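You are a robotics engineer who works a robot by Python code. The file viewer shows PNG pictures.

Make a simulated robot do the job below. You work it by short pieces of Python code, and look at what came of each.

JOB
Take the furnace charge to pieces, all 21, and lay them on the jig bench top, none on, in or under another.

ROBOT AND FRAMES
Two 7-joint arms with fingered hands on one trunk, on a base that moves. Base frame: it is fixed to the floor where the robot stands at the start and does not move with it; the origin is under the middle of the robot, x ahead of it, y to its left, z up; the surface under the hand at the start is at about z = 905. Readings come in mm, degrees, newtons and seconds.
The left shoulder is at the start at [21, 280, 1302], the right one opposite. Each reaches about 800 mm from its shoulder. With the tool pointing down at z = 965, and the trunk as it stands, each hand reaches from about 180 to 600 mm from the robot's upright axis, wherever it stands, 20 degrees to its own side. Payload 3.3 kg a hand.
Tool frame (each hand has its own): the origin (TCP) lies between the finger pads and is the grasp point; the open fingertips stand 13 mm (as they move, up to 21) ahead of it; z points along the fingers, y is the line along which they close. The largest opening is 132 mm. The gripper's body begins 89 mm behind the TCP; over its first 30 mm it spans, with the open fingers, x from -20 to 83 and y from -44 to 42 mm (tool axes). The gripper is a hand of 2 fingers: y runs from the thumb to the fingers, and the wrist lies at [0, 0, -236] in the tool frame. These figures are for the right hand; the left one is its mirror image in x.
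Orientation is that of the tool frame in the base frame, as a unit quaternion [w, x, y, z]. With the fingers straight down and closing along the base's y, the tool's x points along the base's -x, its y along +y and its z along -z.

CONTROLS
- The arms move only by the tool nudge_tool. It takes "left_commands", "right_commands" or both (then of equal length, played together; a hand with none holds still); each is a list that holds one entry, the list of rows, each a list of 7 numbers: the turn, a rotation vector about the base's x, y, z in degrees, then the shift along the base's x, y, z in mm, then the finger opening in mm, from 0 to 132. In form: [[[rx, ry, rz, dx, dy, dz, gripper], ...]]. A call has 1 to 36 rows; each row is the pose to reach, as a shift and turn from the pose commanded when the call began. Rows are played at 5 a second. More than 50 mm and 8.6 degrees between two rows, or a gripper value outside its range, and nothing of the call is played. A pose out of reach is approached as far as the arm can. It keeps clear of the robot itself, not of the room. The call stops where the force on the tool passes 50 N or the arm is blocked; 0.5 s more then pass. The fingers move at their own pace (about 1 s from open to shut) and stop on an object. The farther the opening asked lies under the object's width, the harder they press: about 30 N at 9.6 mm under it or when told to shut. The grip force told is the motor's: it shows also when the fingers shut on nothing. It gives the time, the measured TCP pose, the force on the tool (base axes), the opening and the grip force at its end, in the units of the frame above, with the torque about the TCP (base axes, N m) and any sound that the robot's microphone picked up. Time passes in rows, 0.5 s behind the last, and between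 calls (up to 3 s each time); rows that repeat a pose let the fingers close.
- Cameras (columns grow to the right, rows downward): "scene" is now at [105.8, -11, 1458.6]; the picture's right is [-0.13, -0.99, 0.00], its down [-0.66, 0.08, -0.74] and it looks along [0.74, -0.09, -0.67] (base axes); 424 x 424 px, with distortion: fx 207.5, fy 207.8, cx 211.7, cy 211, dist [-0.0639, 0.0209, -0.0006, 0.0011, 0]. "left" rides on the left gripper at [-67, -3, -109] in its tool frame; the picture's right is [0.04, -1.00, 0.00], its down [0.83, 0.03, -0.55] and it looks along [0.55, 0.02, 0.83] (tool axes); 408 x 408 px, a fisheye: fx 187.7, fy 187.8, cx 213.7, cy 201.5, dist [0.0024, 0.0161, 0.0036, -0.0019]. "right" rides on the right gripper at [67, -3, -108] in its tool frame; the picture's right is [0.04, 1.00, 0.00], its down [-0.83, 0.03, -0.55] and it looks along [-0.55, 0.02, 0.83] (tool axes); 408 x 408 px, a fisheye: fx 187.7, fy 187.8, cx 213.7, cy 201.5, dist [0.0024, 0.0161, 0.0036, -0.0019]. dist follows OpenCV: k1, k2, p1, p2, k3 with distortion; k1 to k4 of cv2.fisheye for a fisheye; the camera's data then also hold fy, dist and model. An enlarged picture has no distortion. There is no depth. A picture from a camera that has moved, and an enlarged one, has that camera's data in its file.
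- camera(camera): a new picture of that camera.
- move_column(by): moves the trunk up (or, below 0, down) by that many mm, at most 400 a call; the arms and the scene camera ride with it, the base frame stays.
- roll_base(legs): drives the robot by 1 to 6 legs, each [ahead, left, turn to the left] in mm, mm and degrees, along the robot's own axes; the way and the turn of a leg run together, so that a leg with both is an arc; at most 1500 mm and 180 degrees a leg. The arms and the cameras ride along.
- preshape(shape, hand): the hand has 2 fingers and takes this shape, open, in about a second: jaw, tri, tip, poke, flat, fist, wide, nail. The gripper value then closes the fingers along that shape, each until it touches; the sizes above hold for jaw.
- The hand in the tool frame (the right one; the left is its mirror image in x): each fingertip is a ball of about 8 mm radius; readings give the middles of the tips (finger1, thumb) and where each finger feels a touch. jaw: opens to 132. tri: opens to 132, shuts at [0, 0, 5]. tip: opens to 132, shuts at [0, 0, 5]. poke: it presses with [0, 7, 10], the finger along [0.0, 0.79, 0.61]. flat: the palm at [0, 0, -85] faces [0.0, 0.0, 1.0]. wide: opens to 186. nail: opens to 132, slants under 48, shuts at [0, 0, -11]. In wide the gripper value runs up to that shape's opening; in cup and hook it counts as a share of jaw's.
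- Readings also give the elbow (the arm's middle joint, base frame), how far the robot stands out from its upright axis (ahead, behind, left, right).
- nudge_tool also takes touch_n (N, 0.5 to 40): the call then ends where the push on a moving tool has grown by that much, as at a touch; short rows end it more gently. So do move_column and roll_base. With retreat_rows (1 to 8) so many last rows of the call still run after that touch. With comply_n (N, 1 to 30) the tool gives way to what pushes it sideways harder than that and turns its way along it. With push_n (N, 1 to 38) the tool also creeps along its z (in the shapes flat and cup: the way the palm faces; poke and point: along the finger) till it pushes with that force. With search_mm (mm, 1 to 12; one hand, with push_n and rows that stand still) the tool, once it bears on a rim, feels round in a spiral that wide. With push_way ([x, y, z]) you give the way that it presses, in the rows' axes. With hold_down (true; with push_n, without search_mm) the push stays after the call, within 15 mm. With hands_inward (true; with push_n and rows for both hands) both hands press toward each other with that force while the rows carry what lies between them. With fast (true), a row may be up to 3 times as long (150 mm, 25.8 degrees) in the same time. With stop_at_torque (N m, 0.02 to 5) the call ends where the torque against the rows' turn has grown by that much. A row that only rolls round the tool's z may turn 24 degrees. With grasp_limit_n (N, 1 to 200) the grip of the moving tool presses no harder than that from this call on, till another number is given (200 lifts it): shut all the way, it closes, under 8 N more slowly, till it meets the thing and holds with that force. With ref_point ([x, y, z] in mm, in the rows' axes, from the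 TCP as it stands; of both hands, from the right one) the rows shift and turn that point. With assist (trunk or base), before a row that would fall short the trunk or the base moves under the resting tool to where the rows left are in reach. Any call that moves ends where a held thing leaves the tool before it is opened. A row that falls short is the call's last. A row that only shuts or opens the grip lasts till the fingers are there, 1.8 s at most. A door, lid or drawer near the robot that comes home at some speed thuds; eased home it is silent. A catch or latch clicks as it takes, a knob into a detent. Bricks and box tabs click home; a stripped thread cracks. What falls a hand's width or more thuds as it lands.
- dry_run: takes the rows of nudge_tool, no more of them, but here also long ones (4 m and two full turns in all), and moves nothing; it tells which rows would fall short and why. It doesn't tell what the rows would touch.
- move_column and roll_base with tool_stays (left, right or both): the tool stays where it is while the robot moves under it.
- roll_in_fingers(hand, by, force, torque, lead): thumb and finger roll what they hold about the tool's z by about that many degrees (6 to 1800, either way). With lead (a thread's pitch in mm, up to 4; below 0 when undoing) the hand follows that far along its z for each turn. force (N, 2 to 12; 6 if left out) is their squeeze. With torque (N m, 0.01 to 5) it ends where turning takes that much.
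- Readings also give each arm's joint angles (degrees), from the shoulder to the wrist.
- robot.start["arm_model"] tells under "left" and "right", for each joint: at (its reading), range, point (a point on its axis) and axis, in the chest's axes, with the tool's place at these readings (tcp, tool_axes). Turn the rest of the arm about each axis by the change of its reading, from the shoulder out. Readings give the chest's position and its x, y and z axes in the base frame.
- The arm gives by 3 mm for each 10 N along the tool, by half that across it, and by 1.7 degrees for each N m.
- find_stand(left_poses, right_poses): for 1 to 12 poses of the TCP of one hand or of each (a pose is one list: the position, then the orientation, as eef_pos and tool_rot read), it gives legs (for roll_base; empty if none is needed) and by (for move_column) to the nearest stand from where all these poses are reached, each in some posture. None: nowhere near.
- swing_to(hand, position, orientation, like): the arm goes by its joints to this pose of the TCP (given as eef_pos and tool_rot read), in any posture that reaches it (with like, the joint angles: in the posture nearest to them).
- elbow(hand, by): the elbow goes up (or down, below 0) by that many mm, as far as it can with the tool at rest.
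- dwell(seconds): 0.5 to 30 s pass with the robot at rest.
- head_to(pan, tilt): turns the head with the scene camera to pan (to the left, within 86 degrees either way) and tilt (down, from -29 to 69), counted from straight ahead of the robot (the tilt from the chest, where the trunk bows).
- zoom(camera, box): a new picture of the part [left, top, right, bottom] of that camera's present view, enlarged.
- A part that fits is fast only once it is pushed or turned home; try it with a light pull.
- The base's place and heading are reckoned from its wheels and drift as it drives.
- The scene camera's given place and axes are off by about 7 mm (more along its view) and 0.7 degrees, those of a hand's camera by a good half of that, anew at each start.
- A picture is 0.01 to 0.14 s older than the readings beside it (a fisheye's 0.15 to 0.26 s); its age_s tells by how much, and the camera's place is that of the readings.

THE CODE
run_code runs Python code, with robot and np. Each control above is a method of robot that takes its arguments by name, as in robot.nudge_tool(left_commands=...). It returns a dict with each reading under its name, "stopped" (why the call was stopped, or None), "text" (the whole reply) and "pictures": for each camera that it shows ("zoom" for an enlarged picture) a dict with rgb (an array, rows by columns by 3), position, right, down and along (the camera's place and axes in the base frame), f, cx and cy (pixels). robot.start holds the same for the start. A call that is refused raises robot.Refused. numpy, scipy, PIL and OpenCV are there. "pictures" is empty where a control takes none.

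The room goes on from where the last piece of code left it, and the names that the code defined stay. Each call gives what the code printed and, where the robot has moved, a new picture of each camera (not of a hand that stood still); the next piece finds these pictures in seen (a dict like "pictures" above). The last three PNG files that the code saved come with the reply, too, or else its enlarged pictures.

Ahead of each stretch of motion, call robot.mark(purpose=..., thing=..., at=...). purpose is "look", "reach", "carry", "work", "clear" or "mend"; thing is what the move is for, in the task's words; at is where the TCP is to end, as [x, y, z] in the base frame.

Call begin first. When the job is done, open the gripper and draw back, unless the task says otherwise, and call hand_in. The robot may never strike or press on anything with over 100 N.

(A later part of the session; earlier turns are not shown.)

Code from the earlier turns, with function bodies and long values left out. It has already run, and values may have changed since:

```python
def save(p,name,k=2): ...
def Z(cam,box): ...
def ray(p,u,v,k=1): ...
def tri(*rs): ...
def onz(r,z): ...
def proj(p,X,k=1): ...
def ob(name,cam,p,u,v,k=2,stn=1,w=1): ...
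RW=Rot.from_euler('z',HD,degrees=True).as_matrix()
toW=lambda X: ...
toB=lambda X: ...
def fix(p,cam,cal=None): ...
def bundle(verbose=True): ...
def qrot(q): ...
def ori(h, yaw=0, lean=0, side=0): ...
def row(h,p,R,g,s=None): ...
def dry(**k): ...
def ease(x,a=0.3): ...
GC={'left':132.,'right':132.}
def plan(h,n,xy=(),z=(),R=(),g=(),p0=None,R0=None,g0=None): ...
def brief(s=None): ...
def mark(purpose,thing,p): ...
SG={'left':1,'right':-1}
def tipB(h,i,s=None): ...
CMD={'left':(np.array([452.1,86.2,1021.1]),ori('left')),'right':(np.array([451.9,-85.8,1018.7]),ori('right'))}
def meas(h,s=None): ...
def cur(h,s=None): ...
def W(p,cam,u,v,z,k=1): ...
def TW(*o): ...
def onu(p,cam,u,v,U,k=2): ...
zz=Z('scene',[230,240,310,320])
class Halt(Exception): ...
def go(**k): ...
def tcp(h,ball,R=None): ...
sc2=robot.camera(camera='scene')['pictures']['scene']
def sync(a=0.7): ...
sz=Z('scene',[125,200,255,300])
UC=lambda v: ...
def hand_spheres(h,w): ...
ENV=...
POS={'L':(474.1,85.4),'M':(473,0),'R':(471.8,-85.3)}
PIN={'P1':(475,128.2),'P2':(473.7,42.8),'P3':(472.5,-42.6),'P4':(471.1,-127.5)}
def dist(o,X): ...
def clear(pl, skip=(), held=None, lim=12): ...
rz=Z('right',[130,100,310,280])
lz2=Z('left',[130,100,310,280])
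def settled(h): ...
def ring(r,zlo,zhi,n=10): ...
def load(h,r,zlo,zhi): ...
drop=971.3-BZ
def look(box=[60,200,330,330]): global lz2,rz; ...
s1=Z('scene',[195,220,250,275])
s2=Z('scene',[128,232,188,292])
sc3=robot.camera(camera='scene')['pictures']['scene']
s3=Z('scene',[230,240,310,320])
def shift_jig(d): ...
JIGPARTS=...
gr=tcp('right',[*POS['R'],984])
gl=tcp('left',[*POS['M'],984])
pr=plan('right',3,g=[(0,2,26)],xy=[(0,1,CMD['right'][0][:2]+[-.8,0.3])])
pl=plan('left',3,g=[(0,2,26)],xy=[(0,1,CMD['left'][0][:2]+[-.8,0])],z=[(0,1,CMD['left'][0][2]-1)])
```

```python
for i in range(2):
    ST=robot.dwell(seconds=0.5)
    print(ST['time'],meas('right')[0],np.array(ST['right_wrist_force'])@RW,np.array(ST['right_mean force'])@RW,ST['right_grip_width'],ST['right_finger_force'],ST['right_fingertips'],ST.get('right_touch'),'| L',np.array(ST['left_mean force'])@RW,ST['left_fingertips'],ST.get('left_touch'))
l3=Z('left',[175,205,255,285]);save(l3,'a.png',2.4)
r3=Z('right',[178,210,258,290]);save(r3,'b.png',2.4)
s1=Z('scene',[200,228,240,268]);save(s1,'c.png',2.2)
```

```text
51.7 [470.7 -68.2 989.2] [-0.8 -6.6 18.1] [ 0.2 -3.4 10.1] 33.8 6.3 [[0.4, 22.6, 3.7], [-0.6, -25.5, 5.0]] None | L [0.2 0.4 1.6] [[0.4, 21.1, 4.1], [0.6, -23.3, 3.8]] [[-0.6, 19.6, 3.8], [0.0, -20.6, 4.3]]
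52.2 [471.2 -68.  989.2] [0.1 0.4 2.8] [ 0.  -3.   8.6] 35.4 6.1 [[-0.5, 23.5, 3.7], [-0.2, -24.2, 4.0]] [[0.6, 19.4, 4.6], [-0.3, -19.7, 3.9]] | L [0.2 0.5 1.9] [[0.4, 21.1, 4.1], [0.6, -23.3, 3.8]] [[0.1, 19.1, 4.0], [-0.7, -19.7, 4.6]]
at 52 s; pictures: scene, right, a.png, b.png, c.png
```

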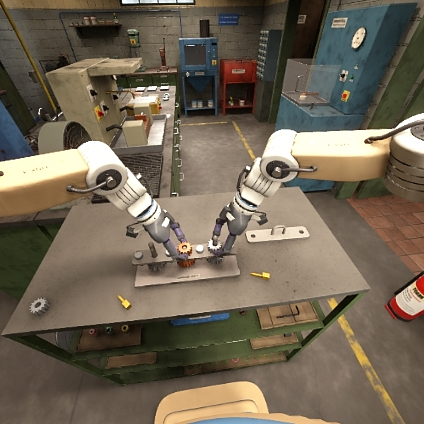

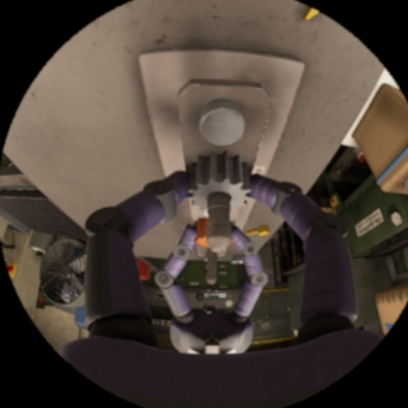

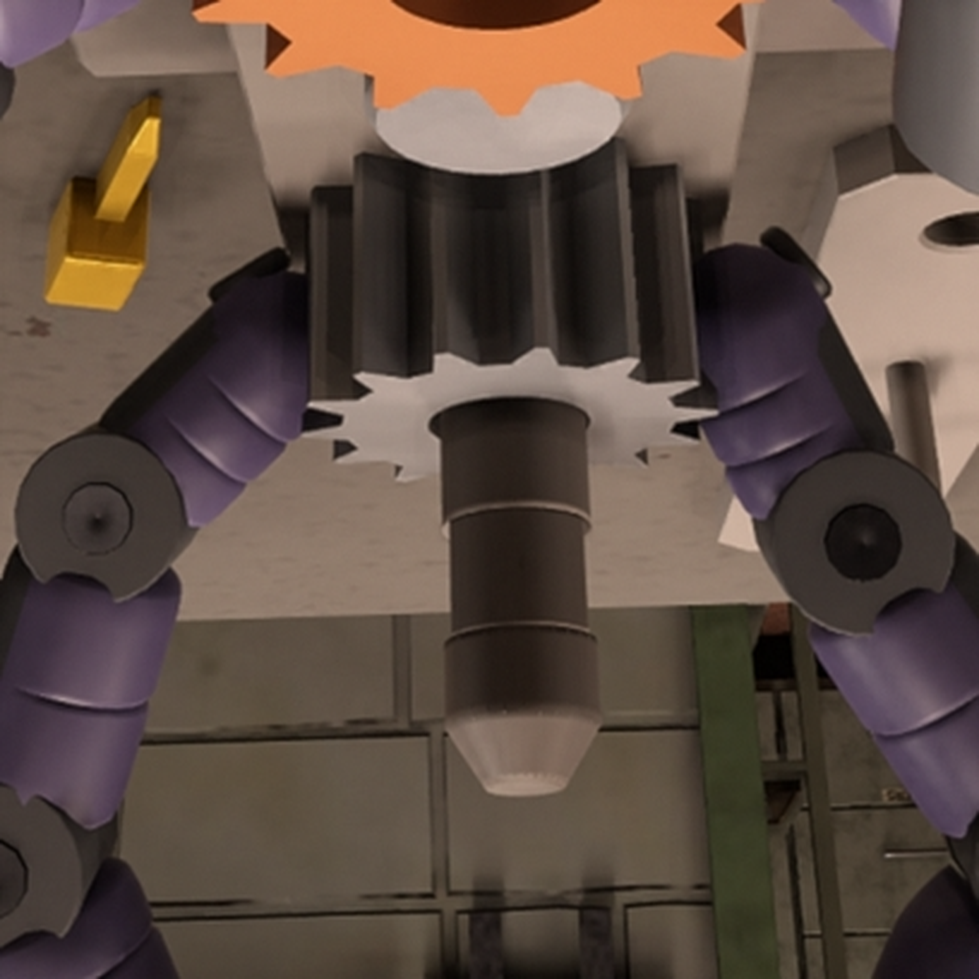

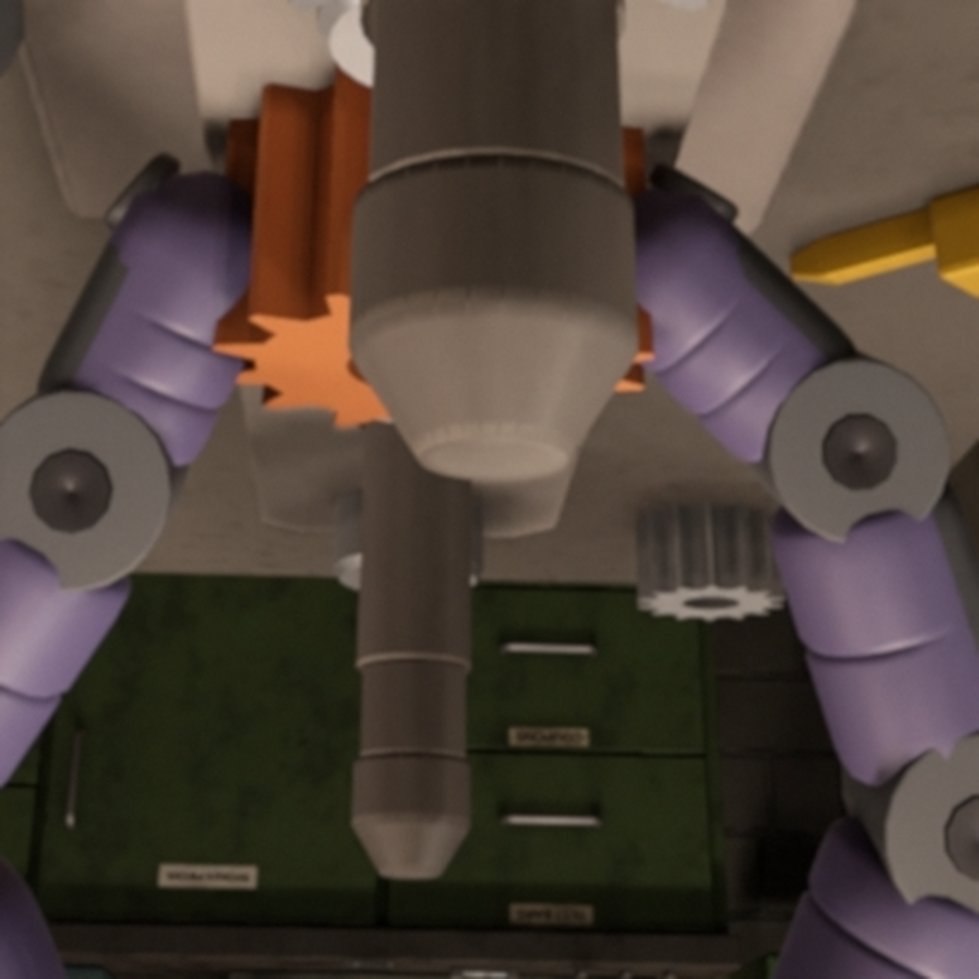

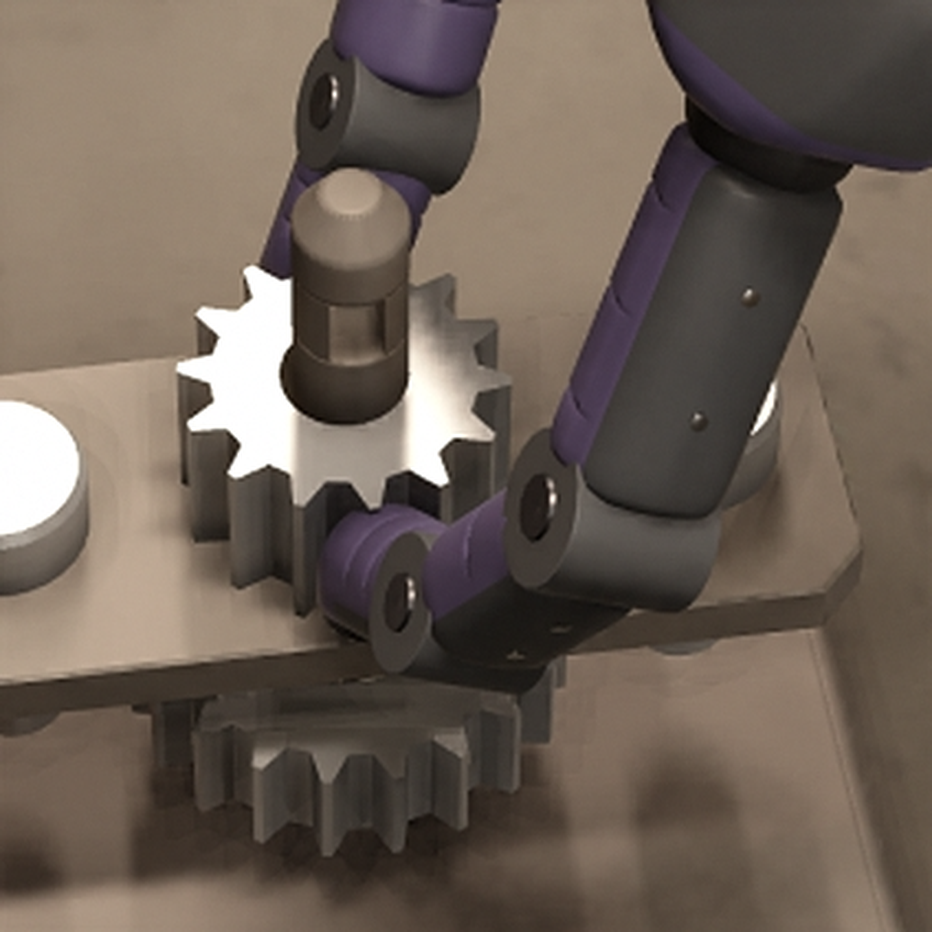

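```python
CMD['left']=(CMD['left'][0]+[0,0,1],CMD['left'][1])
n=21
zl=CMD['left'][0][2]
pl=plan('left',n,z=[(1,7.5,zl+68),(11,19,zl-drop+5),(18,21,zl-drop-1)],xy=[(5.5,19,(462,420))])
pr=plan('right',n,g=[(0,1,48)])
WH={'left':30}
clear({'left':pl,'right':pr},skip=['UGM','UGR'],held={'left':load('left',21,-13,10)})
mark('carry','middle upper gear of the furnace charge',pl[-1][0])
go(left=pl,right=pr,grasp_limit_n=10)
look()
```

```text
{('left', 'bench'): (2.8, 21), ('left', 'postM'): (6.2, 1), ('left', 'tray'): (3.6, 1), ('left', 'UGL'): (8.0, 21), ('left-load', 'bench'): (-1.3, 21), ('left-load', 'postM'): (6.7, 1), ('left-load', 'tray'): (-0.5, 1), ('left-load', 'SM'): (7.2, 1), ('right', 'postR'): (8.0, 1), ('right', 'tray'): (3.8, 1), ('hands', ''): (67.7, 1)}
t 59.5 stopped: None []
  left [463.4 421.8 921.5] z-axis [-0.003 -0.422 -0.907] F [-0.7 -0.4  1.3] T [ 0.01  0.01 -0.02] w 28.9 f 9.4 [[0.0, 21.2, 4.7], [1.3, -22.3, 4.5]]
  right [472.  -68.3 991. ] z-axis [ 0.     0.426 -0.905] F [ 0.4 -0.1  0.5] T [ 0.02 -0.   -0.02] w 47.5 f 0.0 [[0.3, 31.1, 4.7], [0.1, -33.0, 3.8]]
   ['left_touch: [[0.7, 19.3, 5.5], [0.0, -19.1, 4.3]]']
   cmd-meas {'left': array([-1.4, -1.8, -0.2]), 'right': array([ 0.4,  1.7, -2.7])}
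at 59 s; pictures: scene, right, left, a.png, b.png
```

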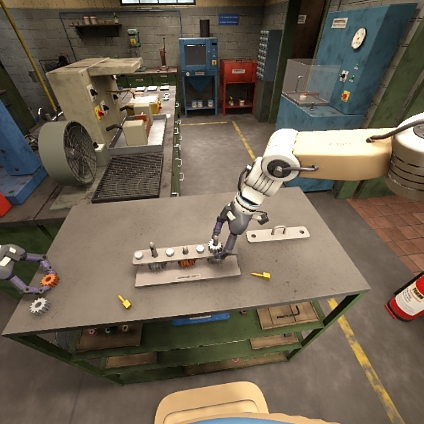

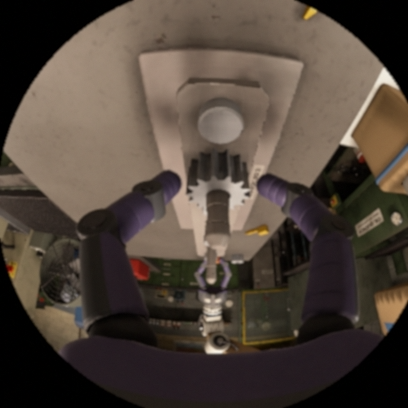

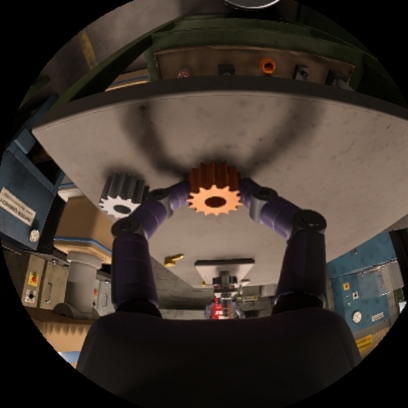

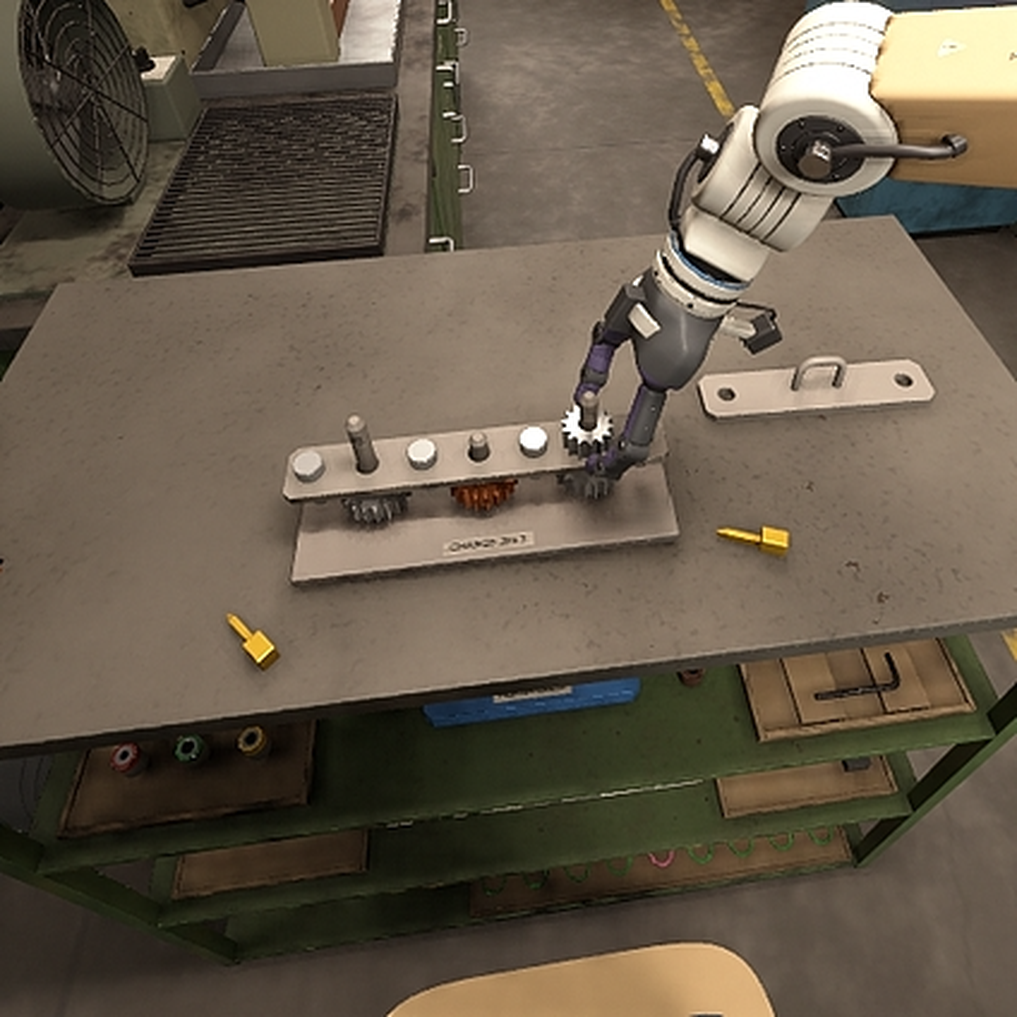

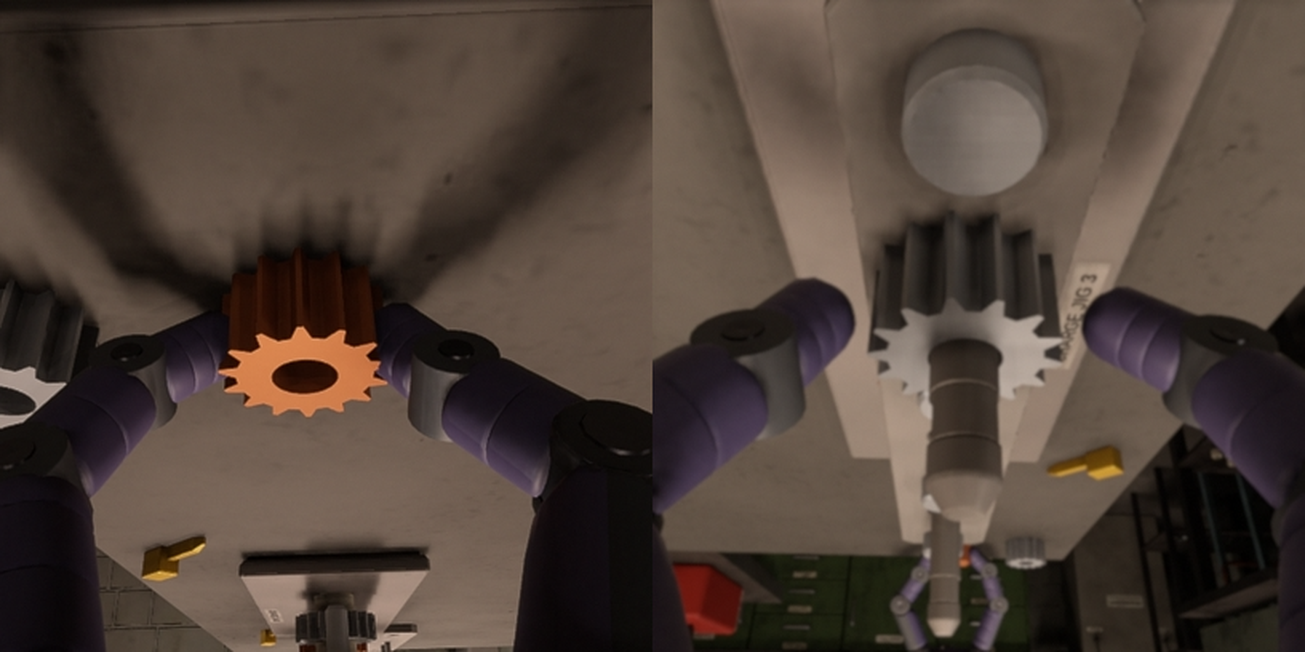

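```python
ENV['UGM']=('c',463,419.5,21,905,929)
def drypath(h,pts): 
    return dry(**{h:[(p_,R_,20) for p_,R_ in pts]}).split('\n')[0][:230]
for h,sg in SG.items():
  for (u,v) in [(400,330),(400,260),(465,330),(465,260),(430,400)]:
    for dy in (0,20,40):
        yaw=90-sg*dy
        p0=PIN['P1'] if h=='left' else PIN['P4']
        print(h,u,v*sg,yaw,drypath(h,[([*p0,984],ori(h,90,32)),([*p0,1040],ori(h,90,32)),([u,v*sg,990],ori(h,yaw,-50)),([u,v*sg,919],ori(h,yaw,-50))])[:150])
```

```text
left 400 330 90 left hand would fall short: row 4 (row 4: joint 3, 5 at its end (1 is at the shoulder); short by 48.0 mm and 2.0 degrees; the last pose is in reach wi
left 400 330 70 every row is in reach
left 400 330 50 every row is in reach
left 400 260 90 left hand would fall short: row 3, 4 (row 3: the arm would meet the robot's body; short by 17.0 mm and 10.0 degrees; the last pose is in reach with th
left 400 260 70 left hand would fall short: row 3, 4 (row 3: the arm would meet the robot's body; short by 4.0 mm and 2.0 degrees; the last pose is in reach with the 
left 400 260 50 left hand would fall short: row 4 (row 4: the arm would meet the robot's body; short by 10.0 mm and 0.0 degrees; another posture of the arm reaches th
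left 465 330 90 left hand would fall short: row 3, 4 (row 3: joint 3, 5 at its end (1 is at the shoulder); short by 19.0 mm and 9.0 degrees; another posture of the ar
left 465 330 70 every row is in reach
left 465 330 50 every row is in reach
left 465 260 90 left hand would fall short: row 3, 4 (row 3: joint 3, 5 at its end (1 is at the shoulder); short by 27.0 mm and 18.0 degrees; another posture of the a
left 465 260 70 left hand would fall short: row 3, 4 (row 3: the arm would meet the robot's body; short by 4.0 mm and 3.0 degrees; another posture of the arm reaches 
left 465 260 50 every row is in reach
left 430 400 90 every row is in reach
left 430 400 70 every row is in reach
left 430 400 50 every row is in reach
right 400 -330 90 right hand would fall short: row 4 (row 4: joint 3, 5 at its end (1 is at the shoulder); short by 70.0 mm and 1.0 degrees; the last pose is in reach w
right 400 -330 110 every row is in reach
right 400 -330 130 every row is in reach
right 400 -260 90 right hand would fall short: row 3, 4 (row 3: the arm would meet the robot's body; short by 23.0 mm and 11.0 degrees; the last pose is in reach with t
right 400 -260 110 right hand would fall short: row 3, 4 (row 3: the arm would meet the robot's body; short by 6.0 mm and 3.0 degrees; the last pose is in reach with the
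right 400 -260 130 every row is in reach
right 465 -330 90 right hand would fall short: row 3, 4 (row 3: joint 3, 5 at its end (1 is at the shoulder); short by 26.0 mm and 10.0 degrees; another posture of the 
right 465 -330 110 every row is in reach
right 465 -330 130 every row is in reach
right 465 -260 90 right hand would fall short: row 3, 4 (row 3: the arm would meet the robot's body; short by 41.0 mm and 20.0 degrees; another posture of the arm reach
right 465 -260 110 right hand would fall short: row 3, 4 (row 3: the arm would meet the robot's body; short by 11.0 mm and 6.0 degrees; another posture of the arm reache
right 465 -260 130 every row is in reach
right 430 -400 90 every row is in reach
right 430 -400 110 every row is in reach
right 430 -400 130 every row is in reach
at 59 s; pictures: scene
```

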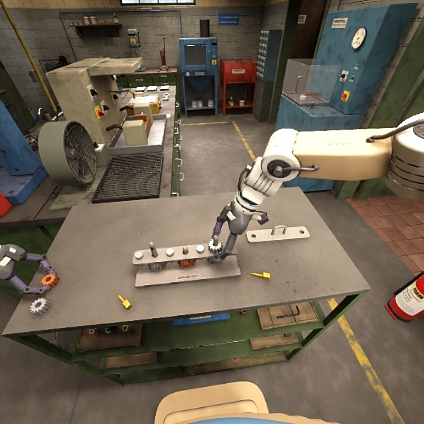

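```python
n=15
ORP={h:ori(h,90,32) for h in SG}
gl=tcp('left',[*PIN['P1'],981.5],ORP['left'])
pl=plan('left',n,g=[(0,2,46),(7,11,36)],z=[(2,7,1015),(10,14.5,gl[2])],xy=[(3.5,13.5,gl[:2])],R=[(4,12,ORP['left'])])
CMD['right']=(CMD['right'][0]+[0,-1,2],CMD['right'][1])
gr=tcp('right',[*POS['R'],983.5])
pr=plan('right',n,g=[(11,13,26)],xy=[(8,10,gr[:2]+[-.5,0])],z=[(8,10,gr[2])])
WH={}
clear({'left':pl,'right':pr},skip=['UGM','UGR'])
mark('reach','outer left pin of the furnace charge',gl)
go(left=pl,right=pr,grasp_limit_n=7)
look([120,205,260,290])
```

```text
{('left', 'bench'): (2.8, 1), ('left', 'tray'): (1.2, 15), ('left', 'UGL'): (3.7, 2), ('left', 'P1'): (6.5, 14), ('right', 'postR'): (4.5, 13), ('right', 'tray'): (3.2, 15), ('right', 'SR'): (11.6, 15), ('hands', ''): (196.2, 15)}
t 64.2 stopped: None []
  left [478.1 150.2 985.6] z-axis [-0.004 -0.528 -0.849] F [ 0.5 -0.  -1.2] T [0.01 0.01 0.  ] w 37.6 f 0.2 [[-0.2, 26.9, 4.7], [0.6, -26.4, 4.1]]
  right [473.6 -67.3 988.5] z-axis [ 0.003  0.426 -0.905] F [-1.  -4.2 15.3] T [ 0.26 -0.1  -0.04] w 32.0 f 6.6 [[0.3, 22.4, 4.4], [0.7, -23.4, 4.0]]
   ['right_touch: [[-0.6, 19.2, 4.0], [0.0, -19.3, 4.9]]']
   cmd-meas {'left': array([-1.7,  0.9, -0.1]), 'right': array([-0.9,  0.4, -0.7])}
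at 64 s; pictures: scene, right, left, a.png, b.png
```

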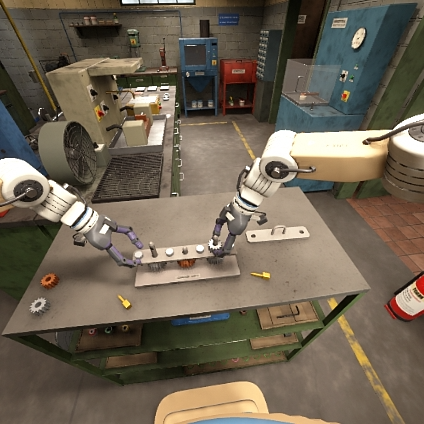

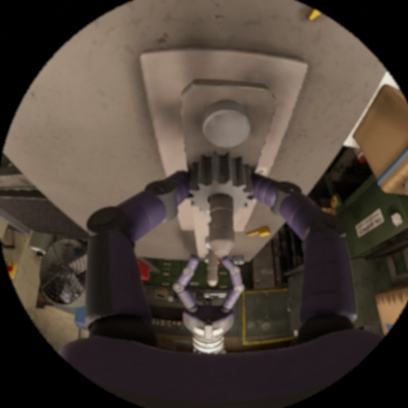

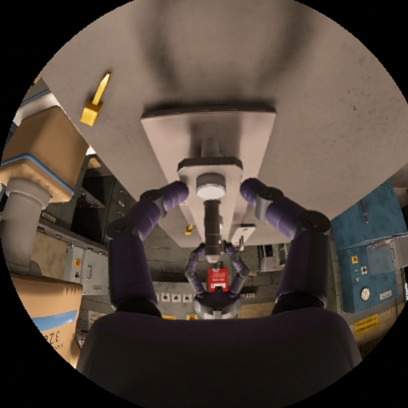

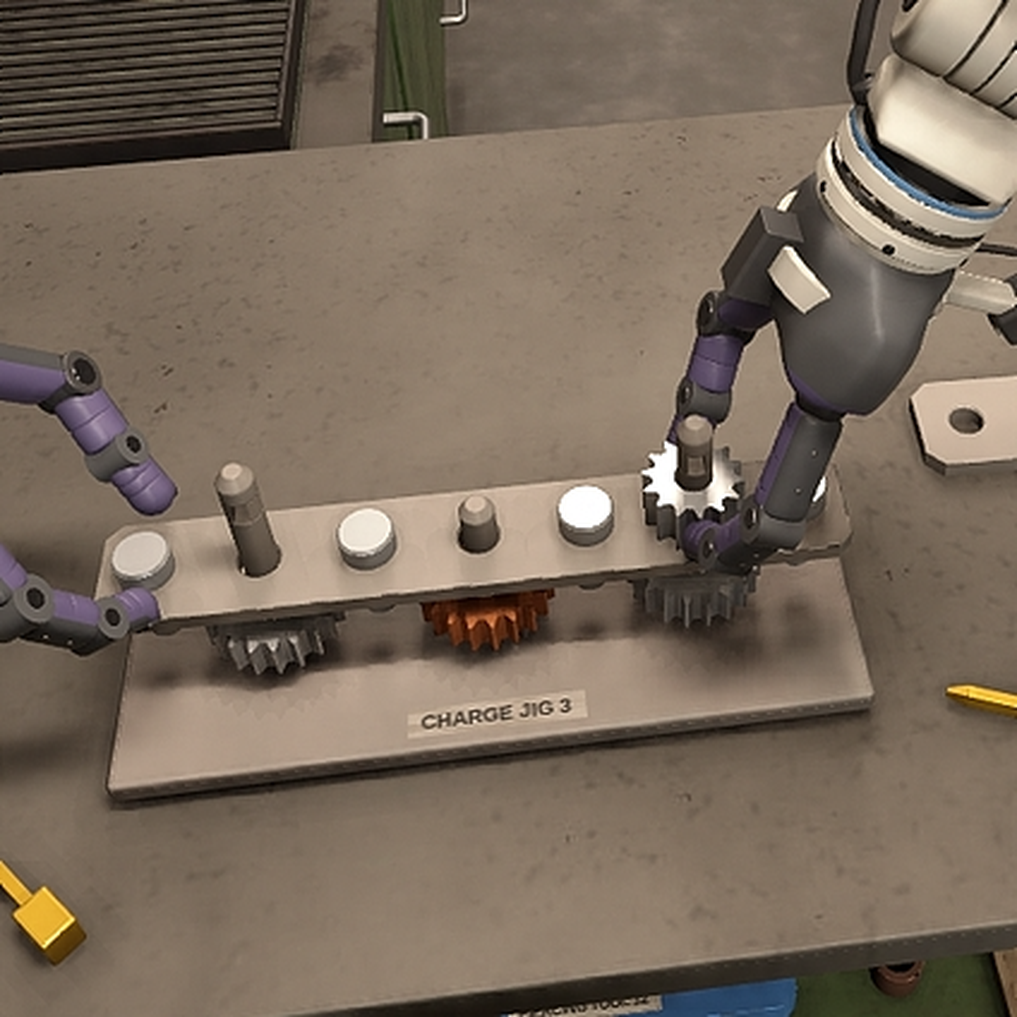

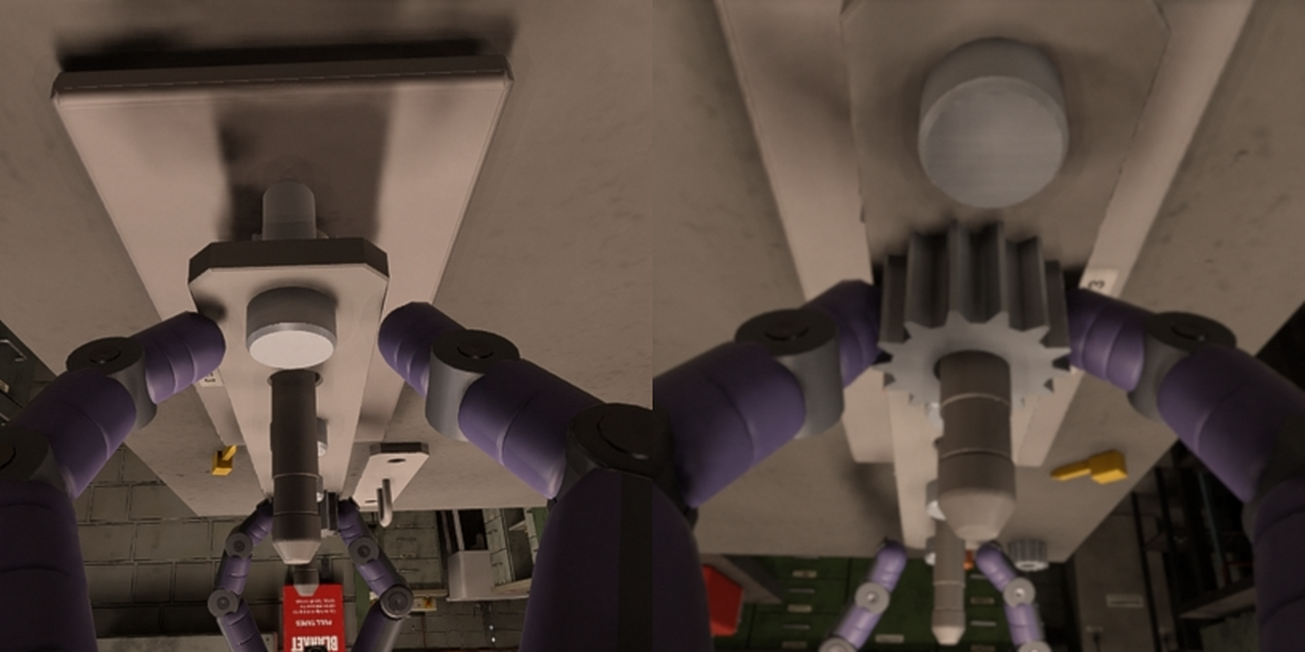

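```python
def samp(h,n=2):
    global ST
    for i in range(n):
        ST=robot.dwell(seconds=0.5)
        print(ST['time'],meas(h)[0],np.array(ST[h+'_wrist_force'])@RW,np.array(ST[h+'_mean force'])@RW,ST[h+'_grip_width'],ST[h+'_finger_force'],ST[h+'_fingertips'],ST.get(h+'_touch'))
mark('mend','right upper gear of the furnace charge',CMD['right'][0])
go(right=plan('right',3),grasp_limit_n=3)
samp('right',1)
```

```text
t 65.2 stopped: None []
  left [477.6 149.6 985.8] z-axis [-0.004 -0.528 -0.849] F [-0.4  0.3  0.3] T [ 0.    0.   -0.03] w 37.4 f 0.1 [[-0.2, 26.9, 4.7], [0.6, -26.4, 4.1]]
  right [473.6 -67.4 988. ] z-axis [ 0.003  0.426 -0.905] F [-0.5 -2.1 11.8] T [ 0.04  0.07 -0.01] w 33.4 f 3.3 [[0.3, 22.4, 4.4], [-0.1, -25.0, 4.0]]
   ['left_mean force: [-0.42, 0.12, -0.16]', 'right_mean force: [-0.77, -1.66, 8.12]']
   cmd-meas {'right': array([-0.9,  0.5, -0.2])}
65.8 [472.8 -66.1 986.5] [-0.5 -2.4  9.5] [-0.1 -1.7  7.7] 35.0 3.4 [[0.6, 23.9, 4.4], [0.2, -24.1, 5.0]] None
at 66 s; pictures: scene
```

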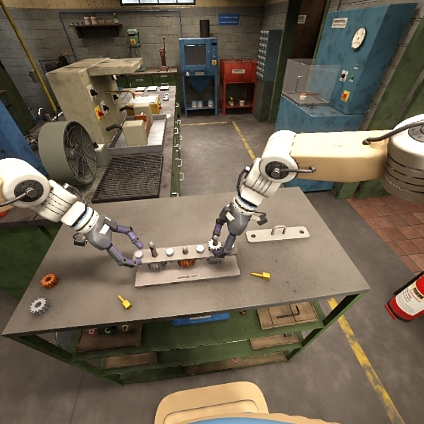

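```python
CMD['left']=(CMD['left'][0]+[1.3,-1,0.2],CMD['left'][1])
n=11
pr=plan('right',n,g=[(0,2,60)],z=[(2,9,1070)],xy=[(3,11,(440,-300))])
gl=tcp('left',[475.9,148.6,982],ORP['left'])
pl=plan('left',n,g=[(8,10,29)],xy=[(7,10,gl[:2])],z=[(7,10,gl[2])])
clear({'left':pl,'right':pr},skip=['UGR'])
mark('clear','right upper gear of the furnace charge',pr[-1][0])
go(left=pl,right=pr,grasp_limit_n=7)
def down(h,d,step=1.5,tn=2.0):
    k=int(np.ceil(d/step))
    return go(**{h:[(CMD[h][0]+[0,0,-d*i/k],CMD[h][1],GC[h]) for i in range(1,k+1)]},touch_n=tn)
mark('reach','outer left pin of the furnace charge',gl-[0,0,3])
down('left',6)
def lookL(box=[110,205,260,300]):
    global lz2,rz,sz
    sz=Z('scene',box);lz2=Z('left',[150,120,280,250]);save(sz,'a.png',2);save(lz2,'b.png',2)
lookL([110,225,175,290])
```

```text
{('left', 'tray'): (1.4, 1), ('left', 'P1'): (2.5, 10), ('right', 'postR'): (7.4, 1), ('right', 'tray'): (3.2, 1), ('hands', ''): (195.2, 1)}
t 70.4 stopped: None []
  left [475.8 149.  986.4] z-axis [-0.005 -0.529 -0.849] F [-0.1  0.3  3.4] T [-0.01  0.07  0.  ] w 29.9 f 0.0 [[-0.4, 22.9, 5.0], [0.7, -23.3, 4.8]]
  right [ 439.8 -297.3 1067.8] z-axis [ 0.002  0.427 -0.904] F [-0.1  0.2 -0.6] T [-0.01  0.02 -0.02] w 59.3 f 0.1 [[0.2, 38.6, 5.2], [-0.3, -38.6, 4.8]]
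   cmd-meas {'left': array([ 0.1,  2.1, -0.4]), 'right': array([ 0.2, -2.7,  2.2])}
t 71.5 stopped: stopped in row 2 (left hand): the force on the tool changed by as much as was asked; the commanded pose now lies on the row's line, as far along as the tool got []
  left [476.2 148.8 986.5] z-axis [-0.005 -0.529 -0.849] F [-0.2  0.2  5.4] T [-0.11  0.1  -0.04] w 29.5 f 0.1 [[-0.4, 22.9, 5.0], [0.7, -23.3, 4.8]]
  right [ 439.5 -296.9 1067.3] z-axis [ 0.002  0.427 -0.904] F [-0.2  0.8  0.7] T [-0.03 -0.02  0.01] w 59.3 f 0.1 [[0.2, 38.6, 5.2], [-0.3, -38.6, 4.8]]
   cmd-meas {'left': array([0., 0., 0.])}
at 71 s; pictures: scene, right, left, a.png, b.png
```

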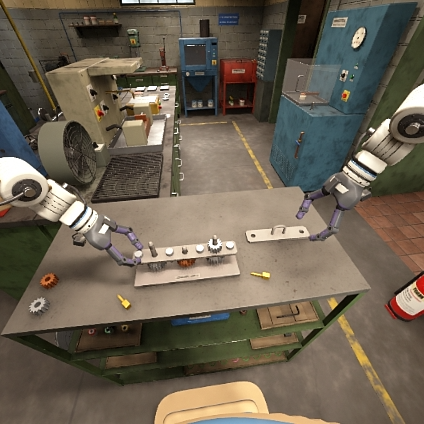

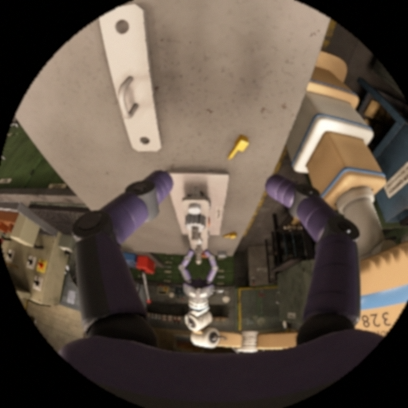

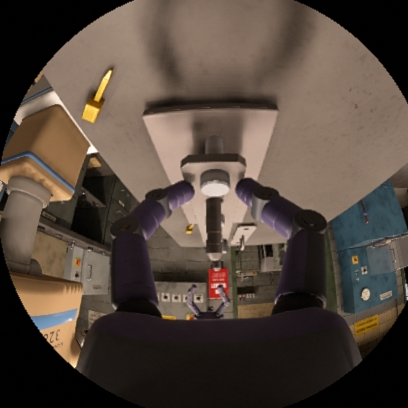

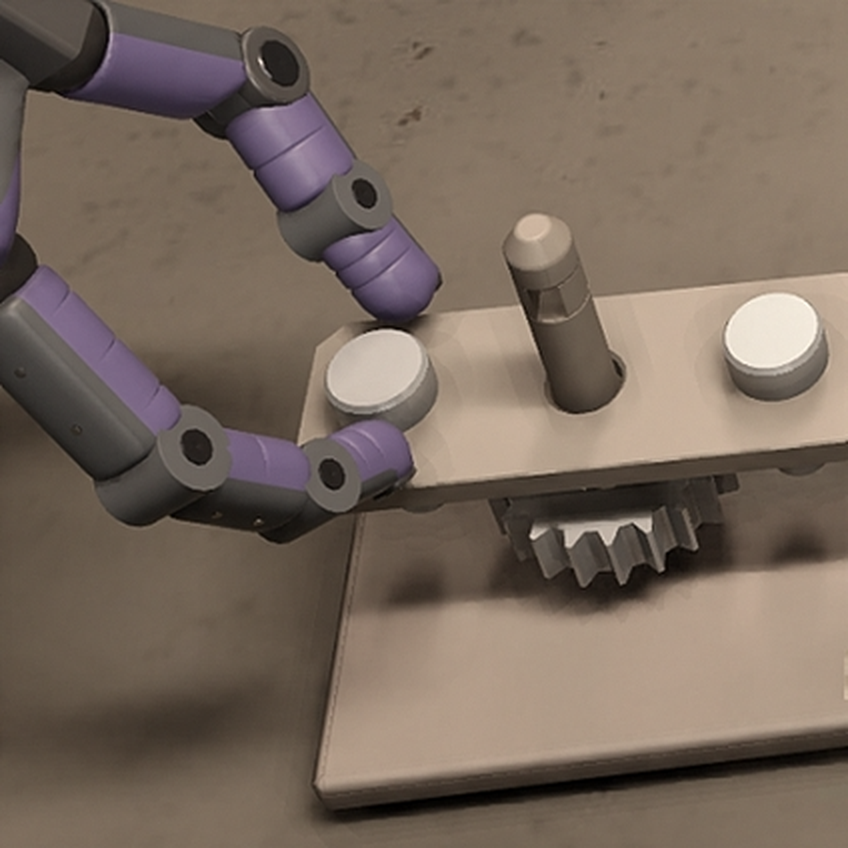

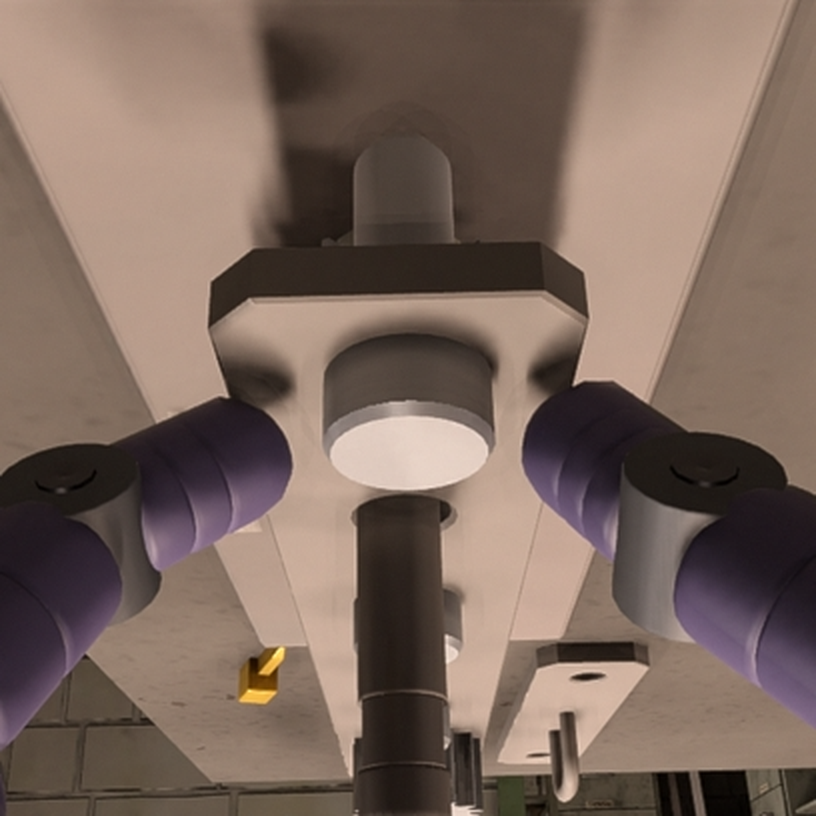

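```python
mark('reach','outer left pin of the furnace charge',CMD['left'][0])
go(left=plan('left',3,g=[(0,2,10)]),grasp_limit_n=7)
if ST.get('left_touch'):
    mark('carry','outer left pin of the furnace charge',CMD['left'][0]+[0,0,24])
    go(left=plan('left',4,z=[(0,4,CMD['left'][0][2]+24)]))
lookL([110,215,175,280])
```

```text
t 72.8 stopped: None []
  left [476.8 149.5 987.7] z-axis [-0.001 -0.528 -0.849] F [0.5 0.8 3.3] T [ 0.01 -0.02 -0.02] w 18.7 f 6.7 [[-0.3, 13.9, 3.4], [-0.5, -15.7, 2.5]]
  right [ 439.5 -296.9 1067.4] z-axis [ 0.002  0.427 -0.904] F [-0.2  0.4  0.4] T [0.   0.   0.03] w 59.3 f 0.0 [[0.2, 38.6, 5.2], [-0.3, -38.6, 4.8]]
   ['left_mean force: [0.26, 0.22, 2.22]', 'left_touch: [[-0.6, 9.4, 4.0], [-2.0, -11.4, 5.2]]', 'right_mean force: [-0.22, 0.07, 0.12]']
   cmd-meas {'left': array([-0.6, -0.7, -1.2])}
t 74.2 stopped: stopped in row 4 (left hand): the held thing left the tool; the commanded pose is now the measured one ['stopped in row 4 (left hand): the held thing left the tool; the commanded pose is now the measured one']
  left [ 475.8  150.9 1004.8] z-axis [-0.003 -0.527 -0.85 ] F [-0.4 -0.3 -0.1] T [-0.02  0.03 -0.02] w 10.3 f 0.1 [[0.0, 12.7, 4.8], [0.2, -12.9, 5.6]]
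  right [ 439.6 -296.8 1067.4] z-axis [ 0.002  0.427 -0.904] F [-0.  -0.5  0.3] T [0.03 0.02 0.01] w 59.3 f 0.0 [[0.2, 38.6, 5.2], [-0.3, -38.6, 4.8]]
   cmd-meas {'left': array([0., 0., 0.])}
Traceback (most recent call last):
  File "code43", line 6, in <module>
    go(left=plan('left',4,z=[(0,4,CMD['left'][0][2]+24)]))
    ~~^^^^^^^^^^^^^^^^^^^^^^^^^^^^^^^^^^^^^^^^^^^^^^^^^^^^
  File "code18", line 6, in go
    if s and s['stopped'] and not('touch_n' in k and 'changed by as much' in s['stopped']): raise Halt(s['stopped'])
                                                                                            ^^^^^^^^^^^^^^^^^^^^^^^^
Halt: stopped in row 4 (left hand): the held thing left the tool; the commanded pose is now the measured one
at 74 s; pictures: scene, left
```

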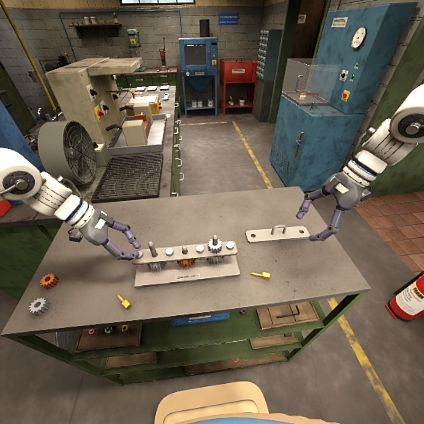

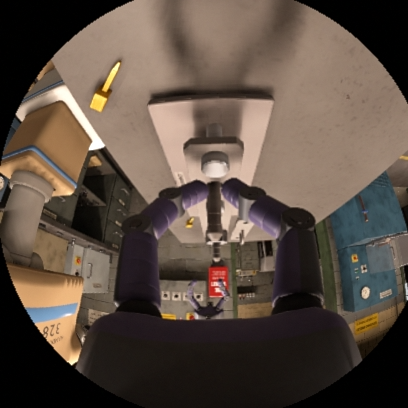

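```python
mark('mend','outer left pin of the furnace charge',[476,148.6,992])
ST=robot.preshape(shape='nail',hand='left');brief();GC['left']=132.
ORN=ori('left',90,20)
go(left=plan('left',5,g=[(0,4,32)],R=[(0,4,ORN)],xy=[(0,4,(476,148.6))],z=[(0,5,994)]))
lookL([110,215,175,280])
rz=Z('right',[170,230,230,290]);save(rz,'c.png',2)
```

```text
t 75.0 stopped: None []
  left [ 475.8  150.9 1004.9] z-axis [-0.004 -0.528 -0.849] F [ 0.3  0.2 -0.4] T [-0.01  0.01  0.01] w 123.9 f 0.0 [[-0.2, 70.7, 5.8], [-0.3, -71.9, 6.2]]
  right [ 439.5 -296.9 1067.4] z-axis [ 0.002  0.427 -0.904] F [ 0.  -0.5  0.4] T [-0.03  0.01  0.  ] w 59.3 f 0.0 [[0.2, 38.6, 5.2], [-0.3, -38.6, 4.8]]
t 77.3 stopped: None []
  left [475.9 148.1 994. ] z-axis [ 0.001 -0.344 -0.939] F [ 0.6 -0.1 -0.2] T [-0.01 -0.02 -0.01] w 32.3 f 0.1 [[-0.2, 22.1, -10.9], [-0.1, -28.8, -9.2]]
  right [ 439.5 -297.  1067.3] z-axis [ 0.004  0.427 -0.904] F [0.  0.2 0.7] T [ 0.    0.   -0.05] w 59.3 f 0.1 [[0.2, 38.6, 5.2], [-0.3, -38.6, 4.8]]
   cmd-meas {'left': array([0.1, 0.5, 0. ])}
at 77 s; pictures: scene, left, a.png, b.png, c.png
```

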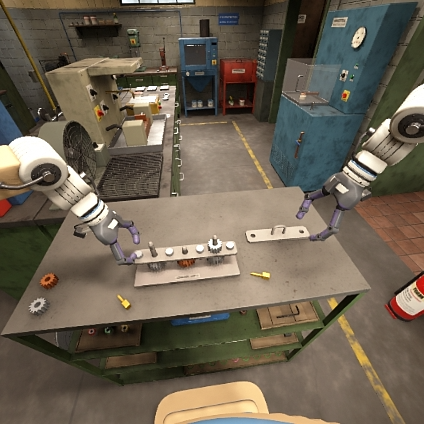

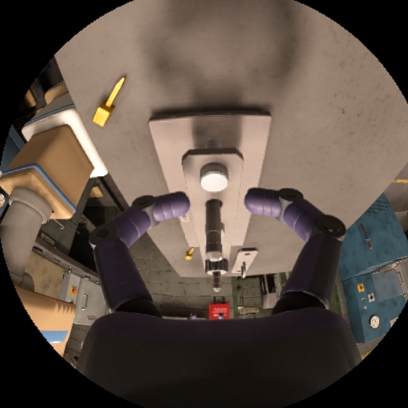

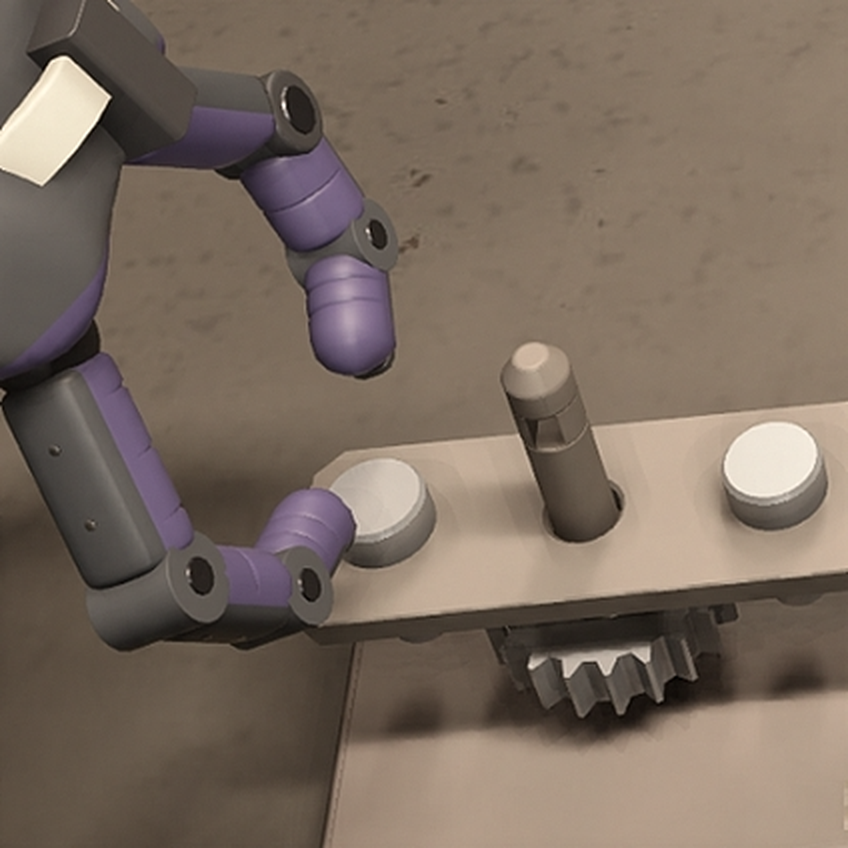

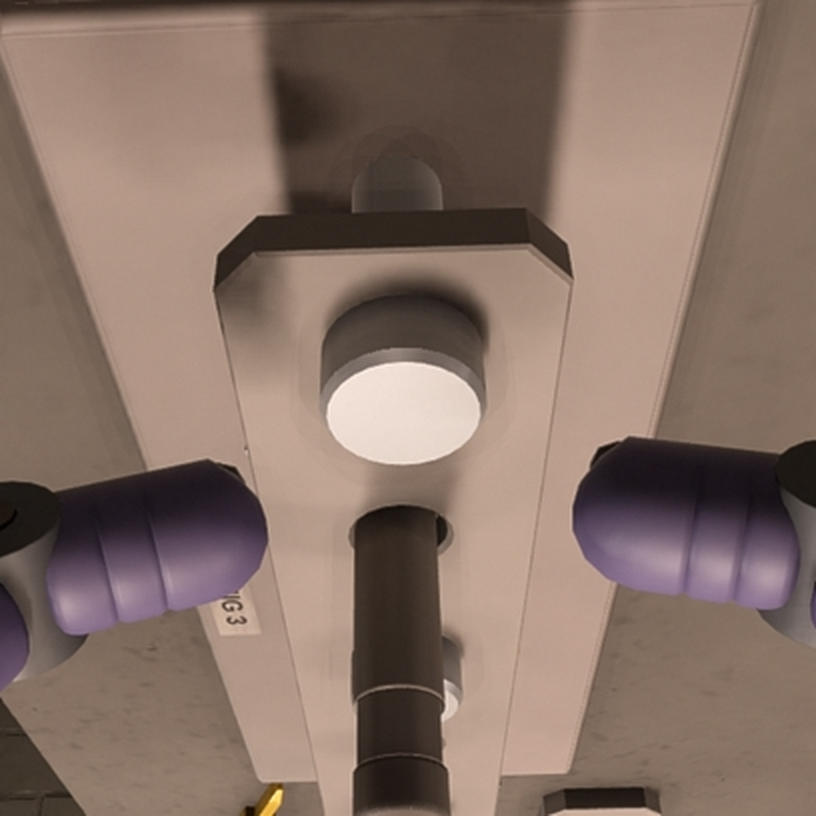

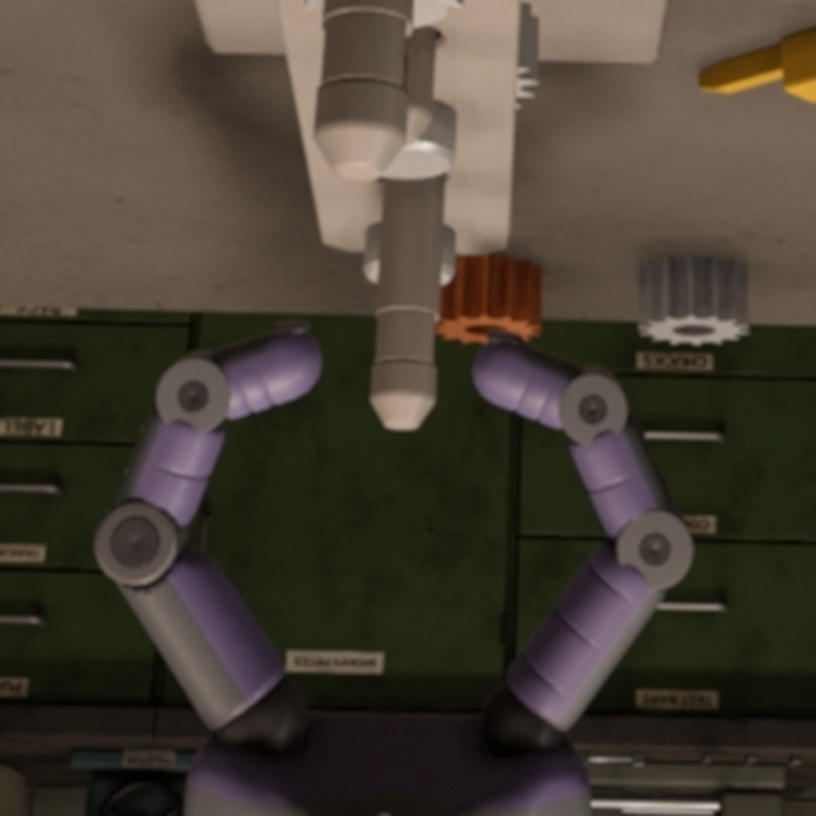

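```python
mark('reach','outer left pin of the furnace charge',[473.4,145.2,972])
go(left=plan('left',4,g=[(0,2,28)],xy=[(0,2,(473.4,145.3))],z=[(0,4,977)]))
down('left',8,tn=2.0)
lookL([110,215,175,280])
rz=Z('right',[170,230,230,290]);save(rz,'c.png',2)
```

```text
t 78.6 stopped: None []
  left [471.3 145.1 977.3] z-axis [ 0.001 -0.345 -0.939] F [0.5 0.5 0.1] T [0.01 0.02 0.03] w 28.1 f 0.0 [[-0.2, 22.1, -10.9], [-0.1, -23.0, -11.4]]
  right [ 439.4 -297.1 1067.3] z-axis [ 0.004  0.427 -0.904] F [-0.1  0.3  0.5] T [ 0.02 -0.01  0.  ] w 59.3 f 0.0 [[0.2, 38.6, 5.2], [-0.3, -38.6, 4.8]]
   cmd-meas {'left': array([ 2.1,  0.2, -0.3])}
t 80.3 stopped: None []
  left [472.4 145.5 970.3] z-axis [ 0.001 -0.345 -0.939] F [-0.1 -1.3  2.5] T [ 0.12  0.04 -0.03] w 29.7 f 0.1 [[0.2, 21.7, -11.9], [0.2, -22.7, -11.7]]
  right [ 439.  -297.  1067.4] z-axis [ 0.004  0.427 -0.904] F [ 0.9  1.3 -0.7] T [ 0.01 -0.01 -0.01] w 59.3 f 0.1 [[0.2, 38.6, 5.2], [-0.3, -38.6, 4.8]]
   cmd-meas {'left': array([ 1. , -0.2, -1.3])}
at 80 s; pictures: scene, left, a.png, b.png, c.png
```

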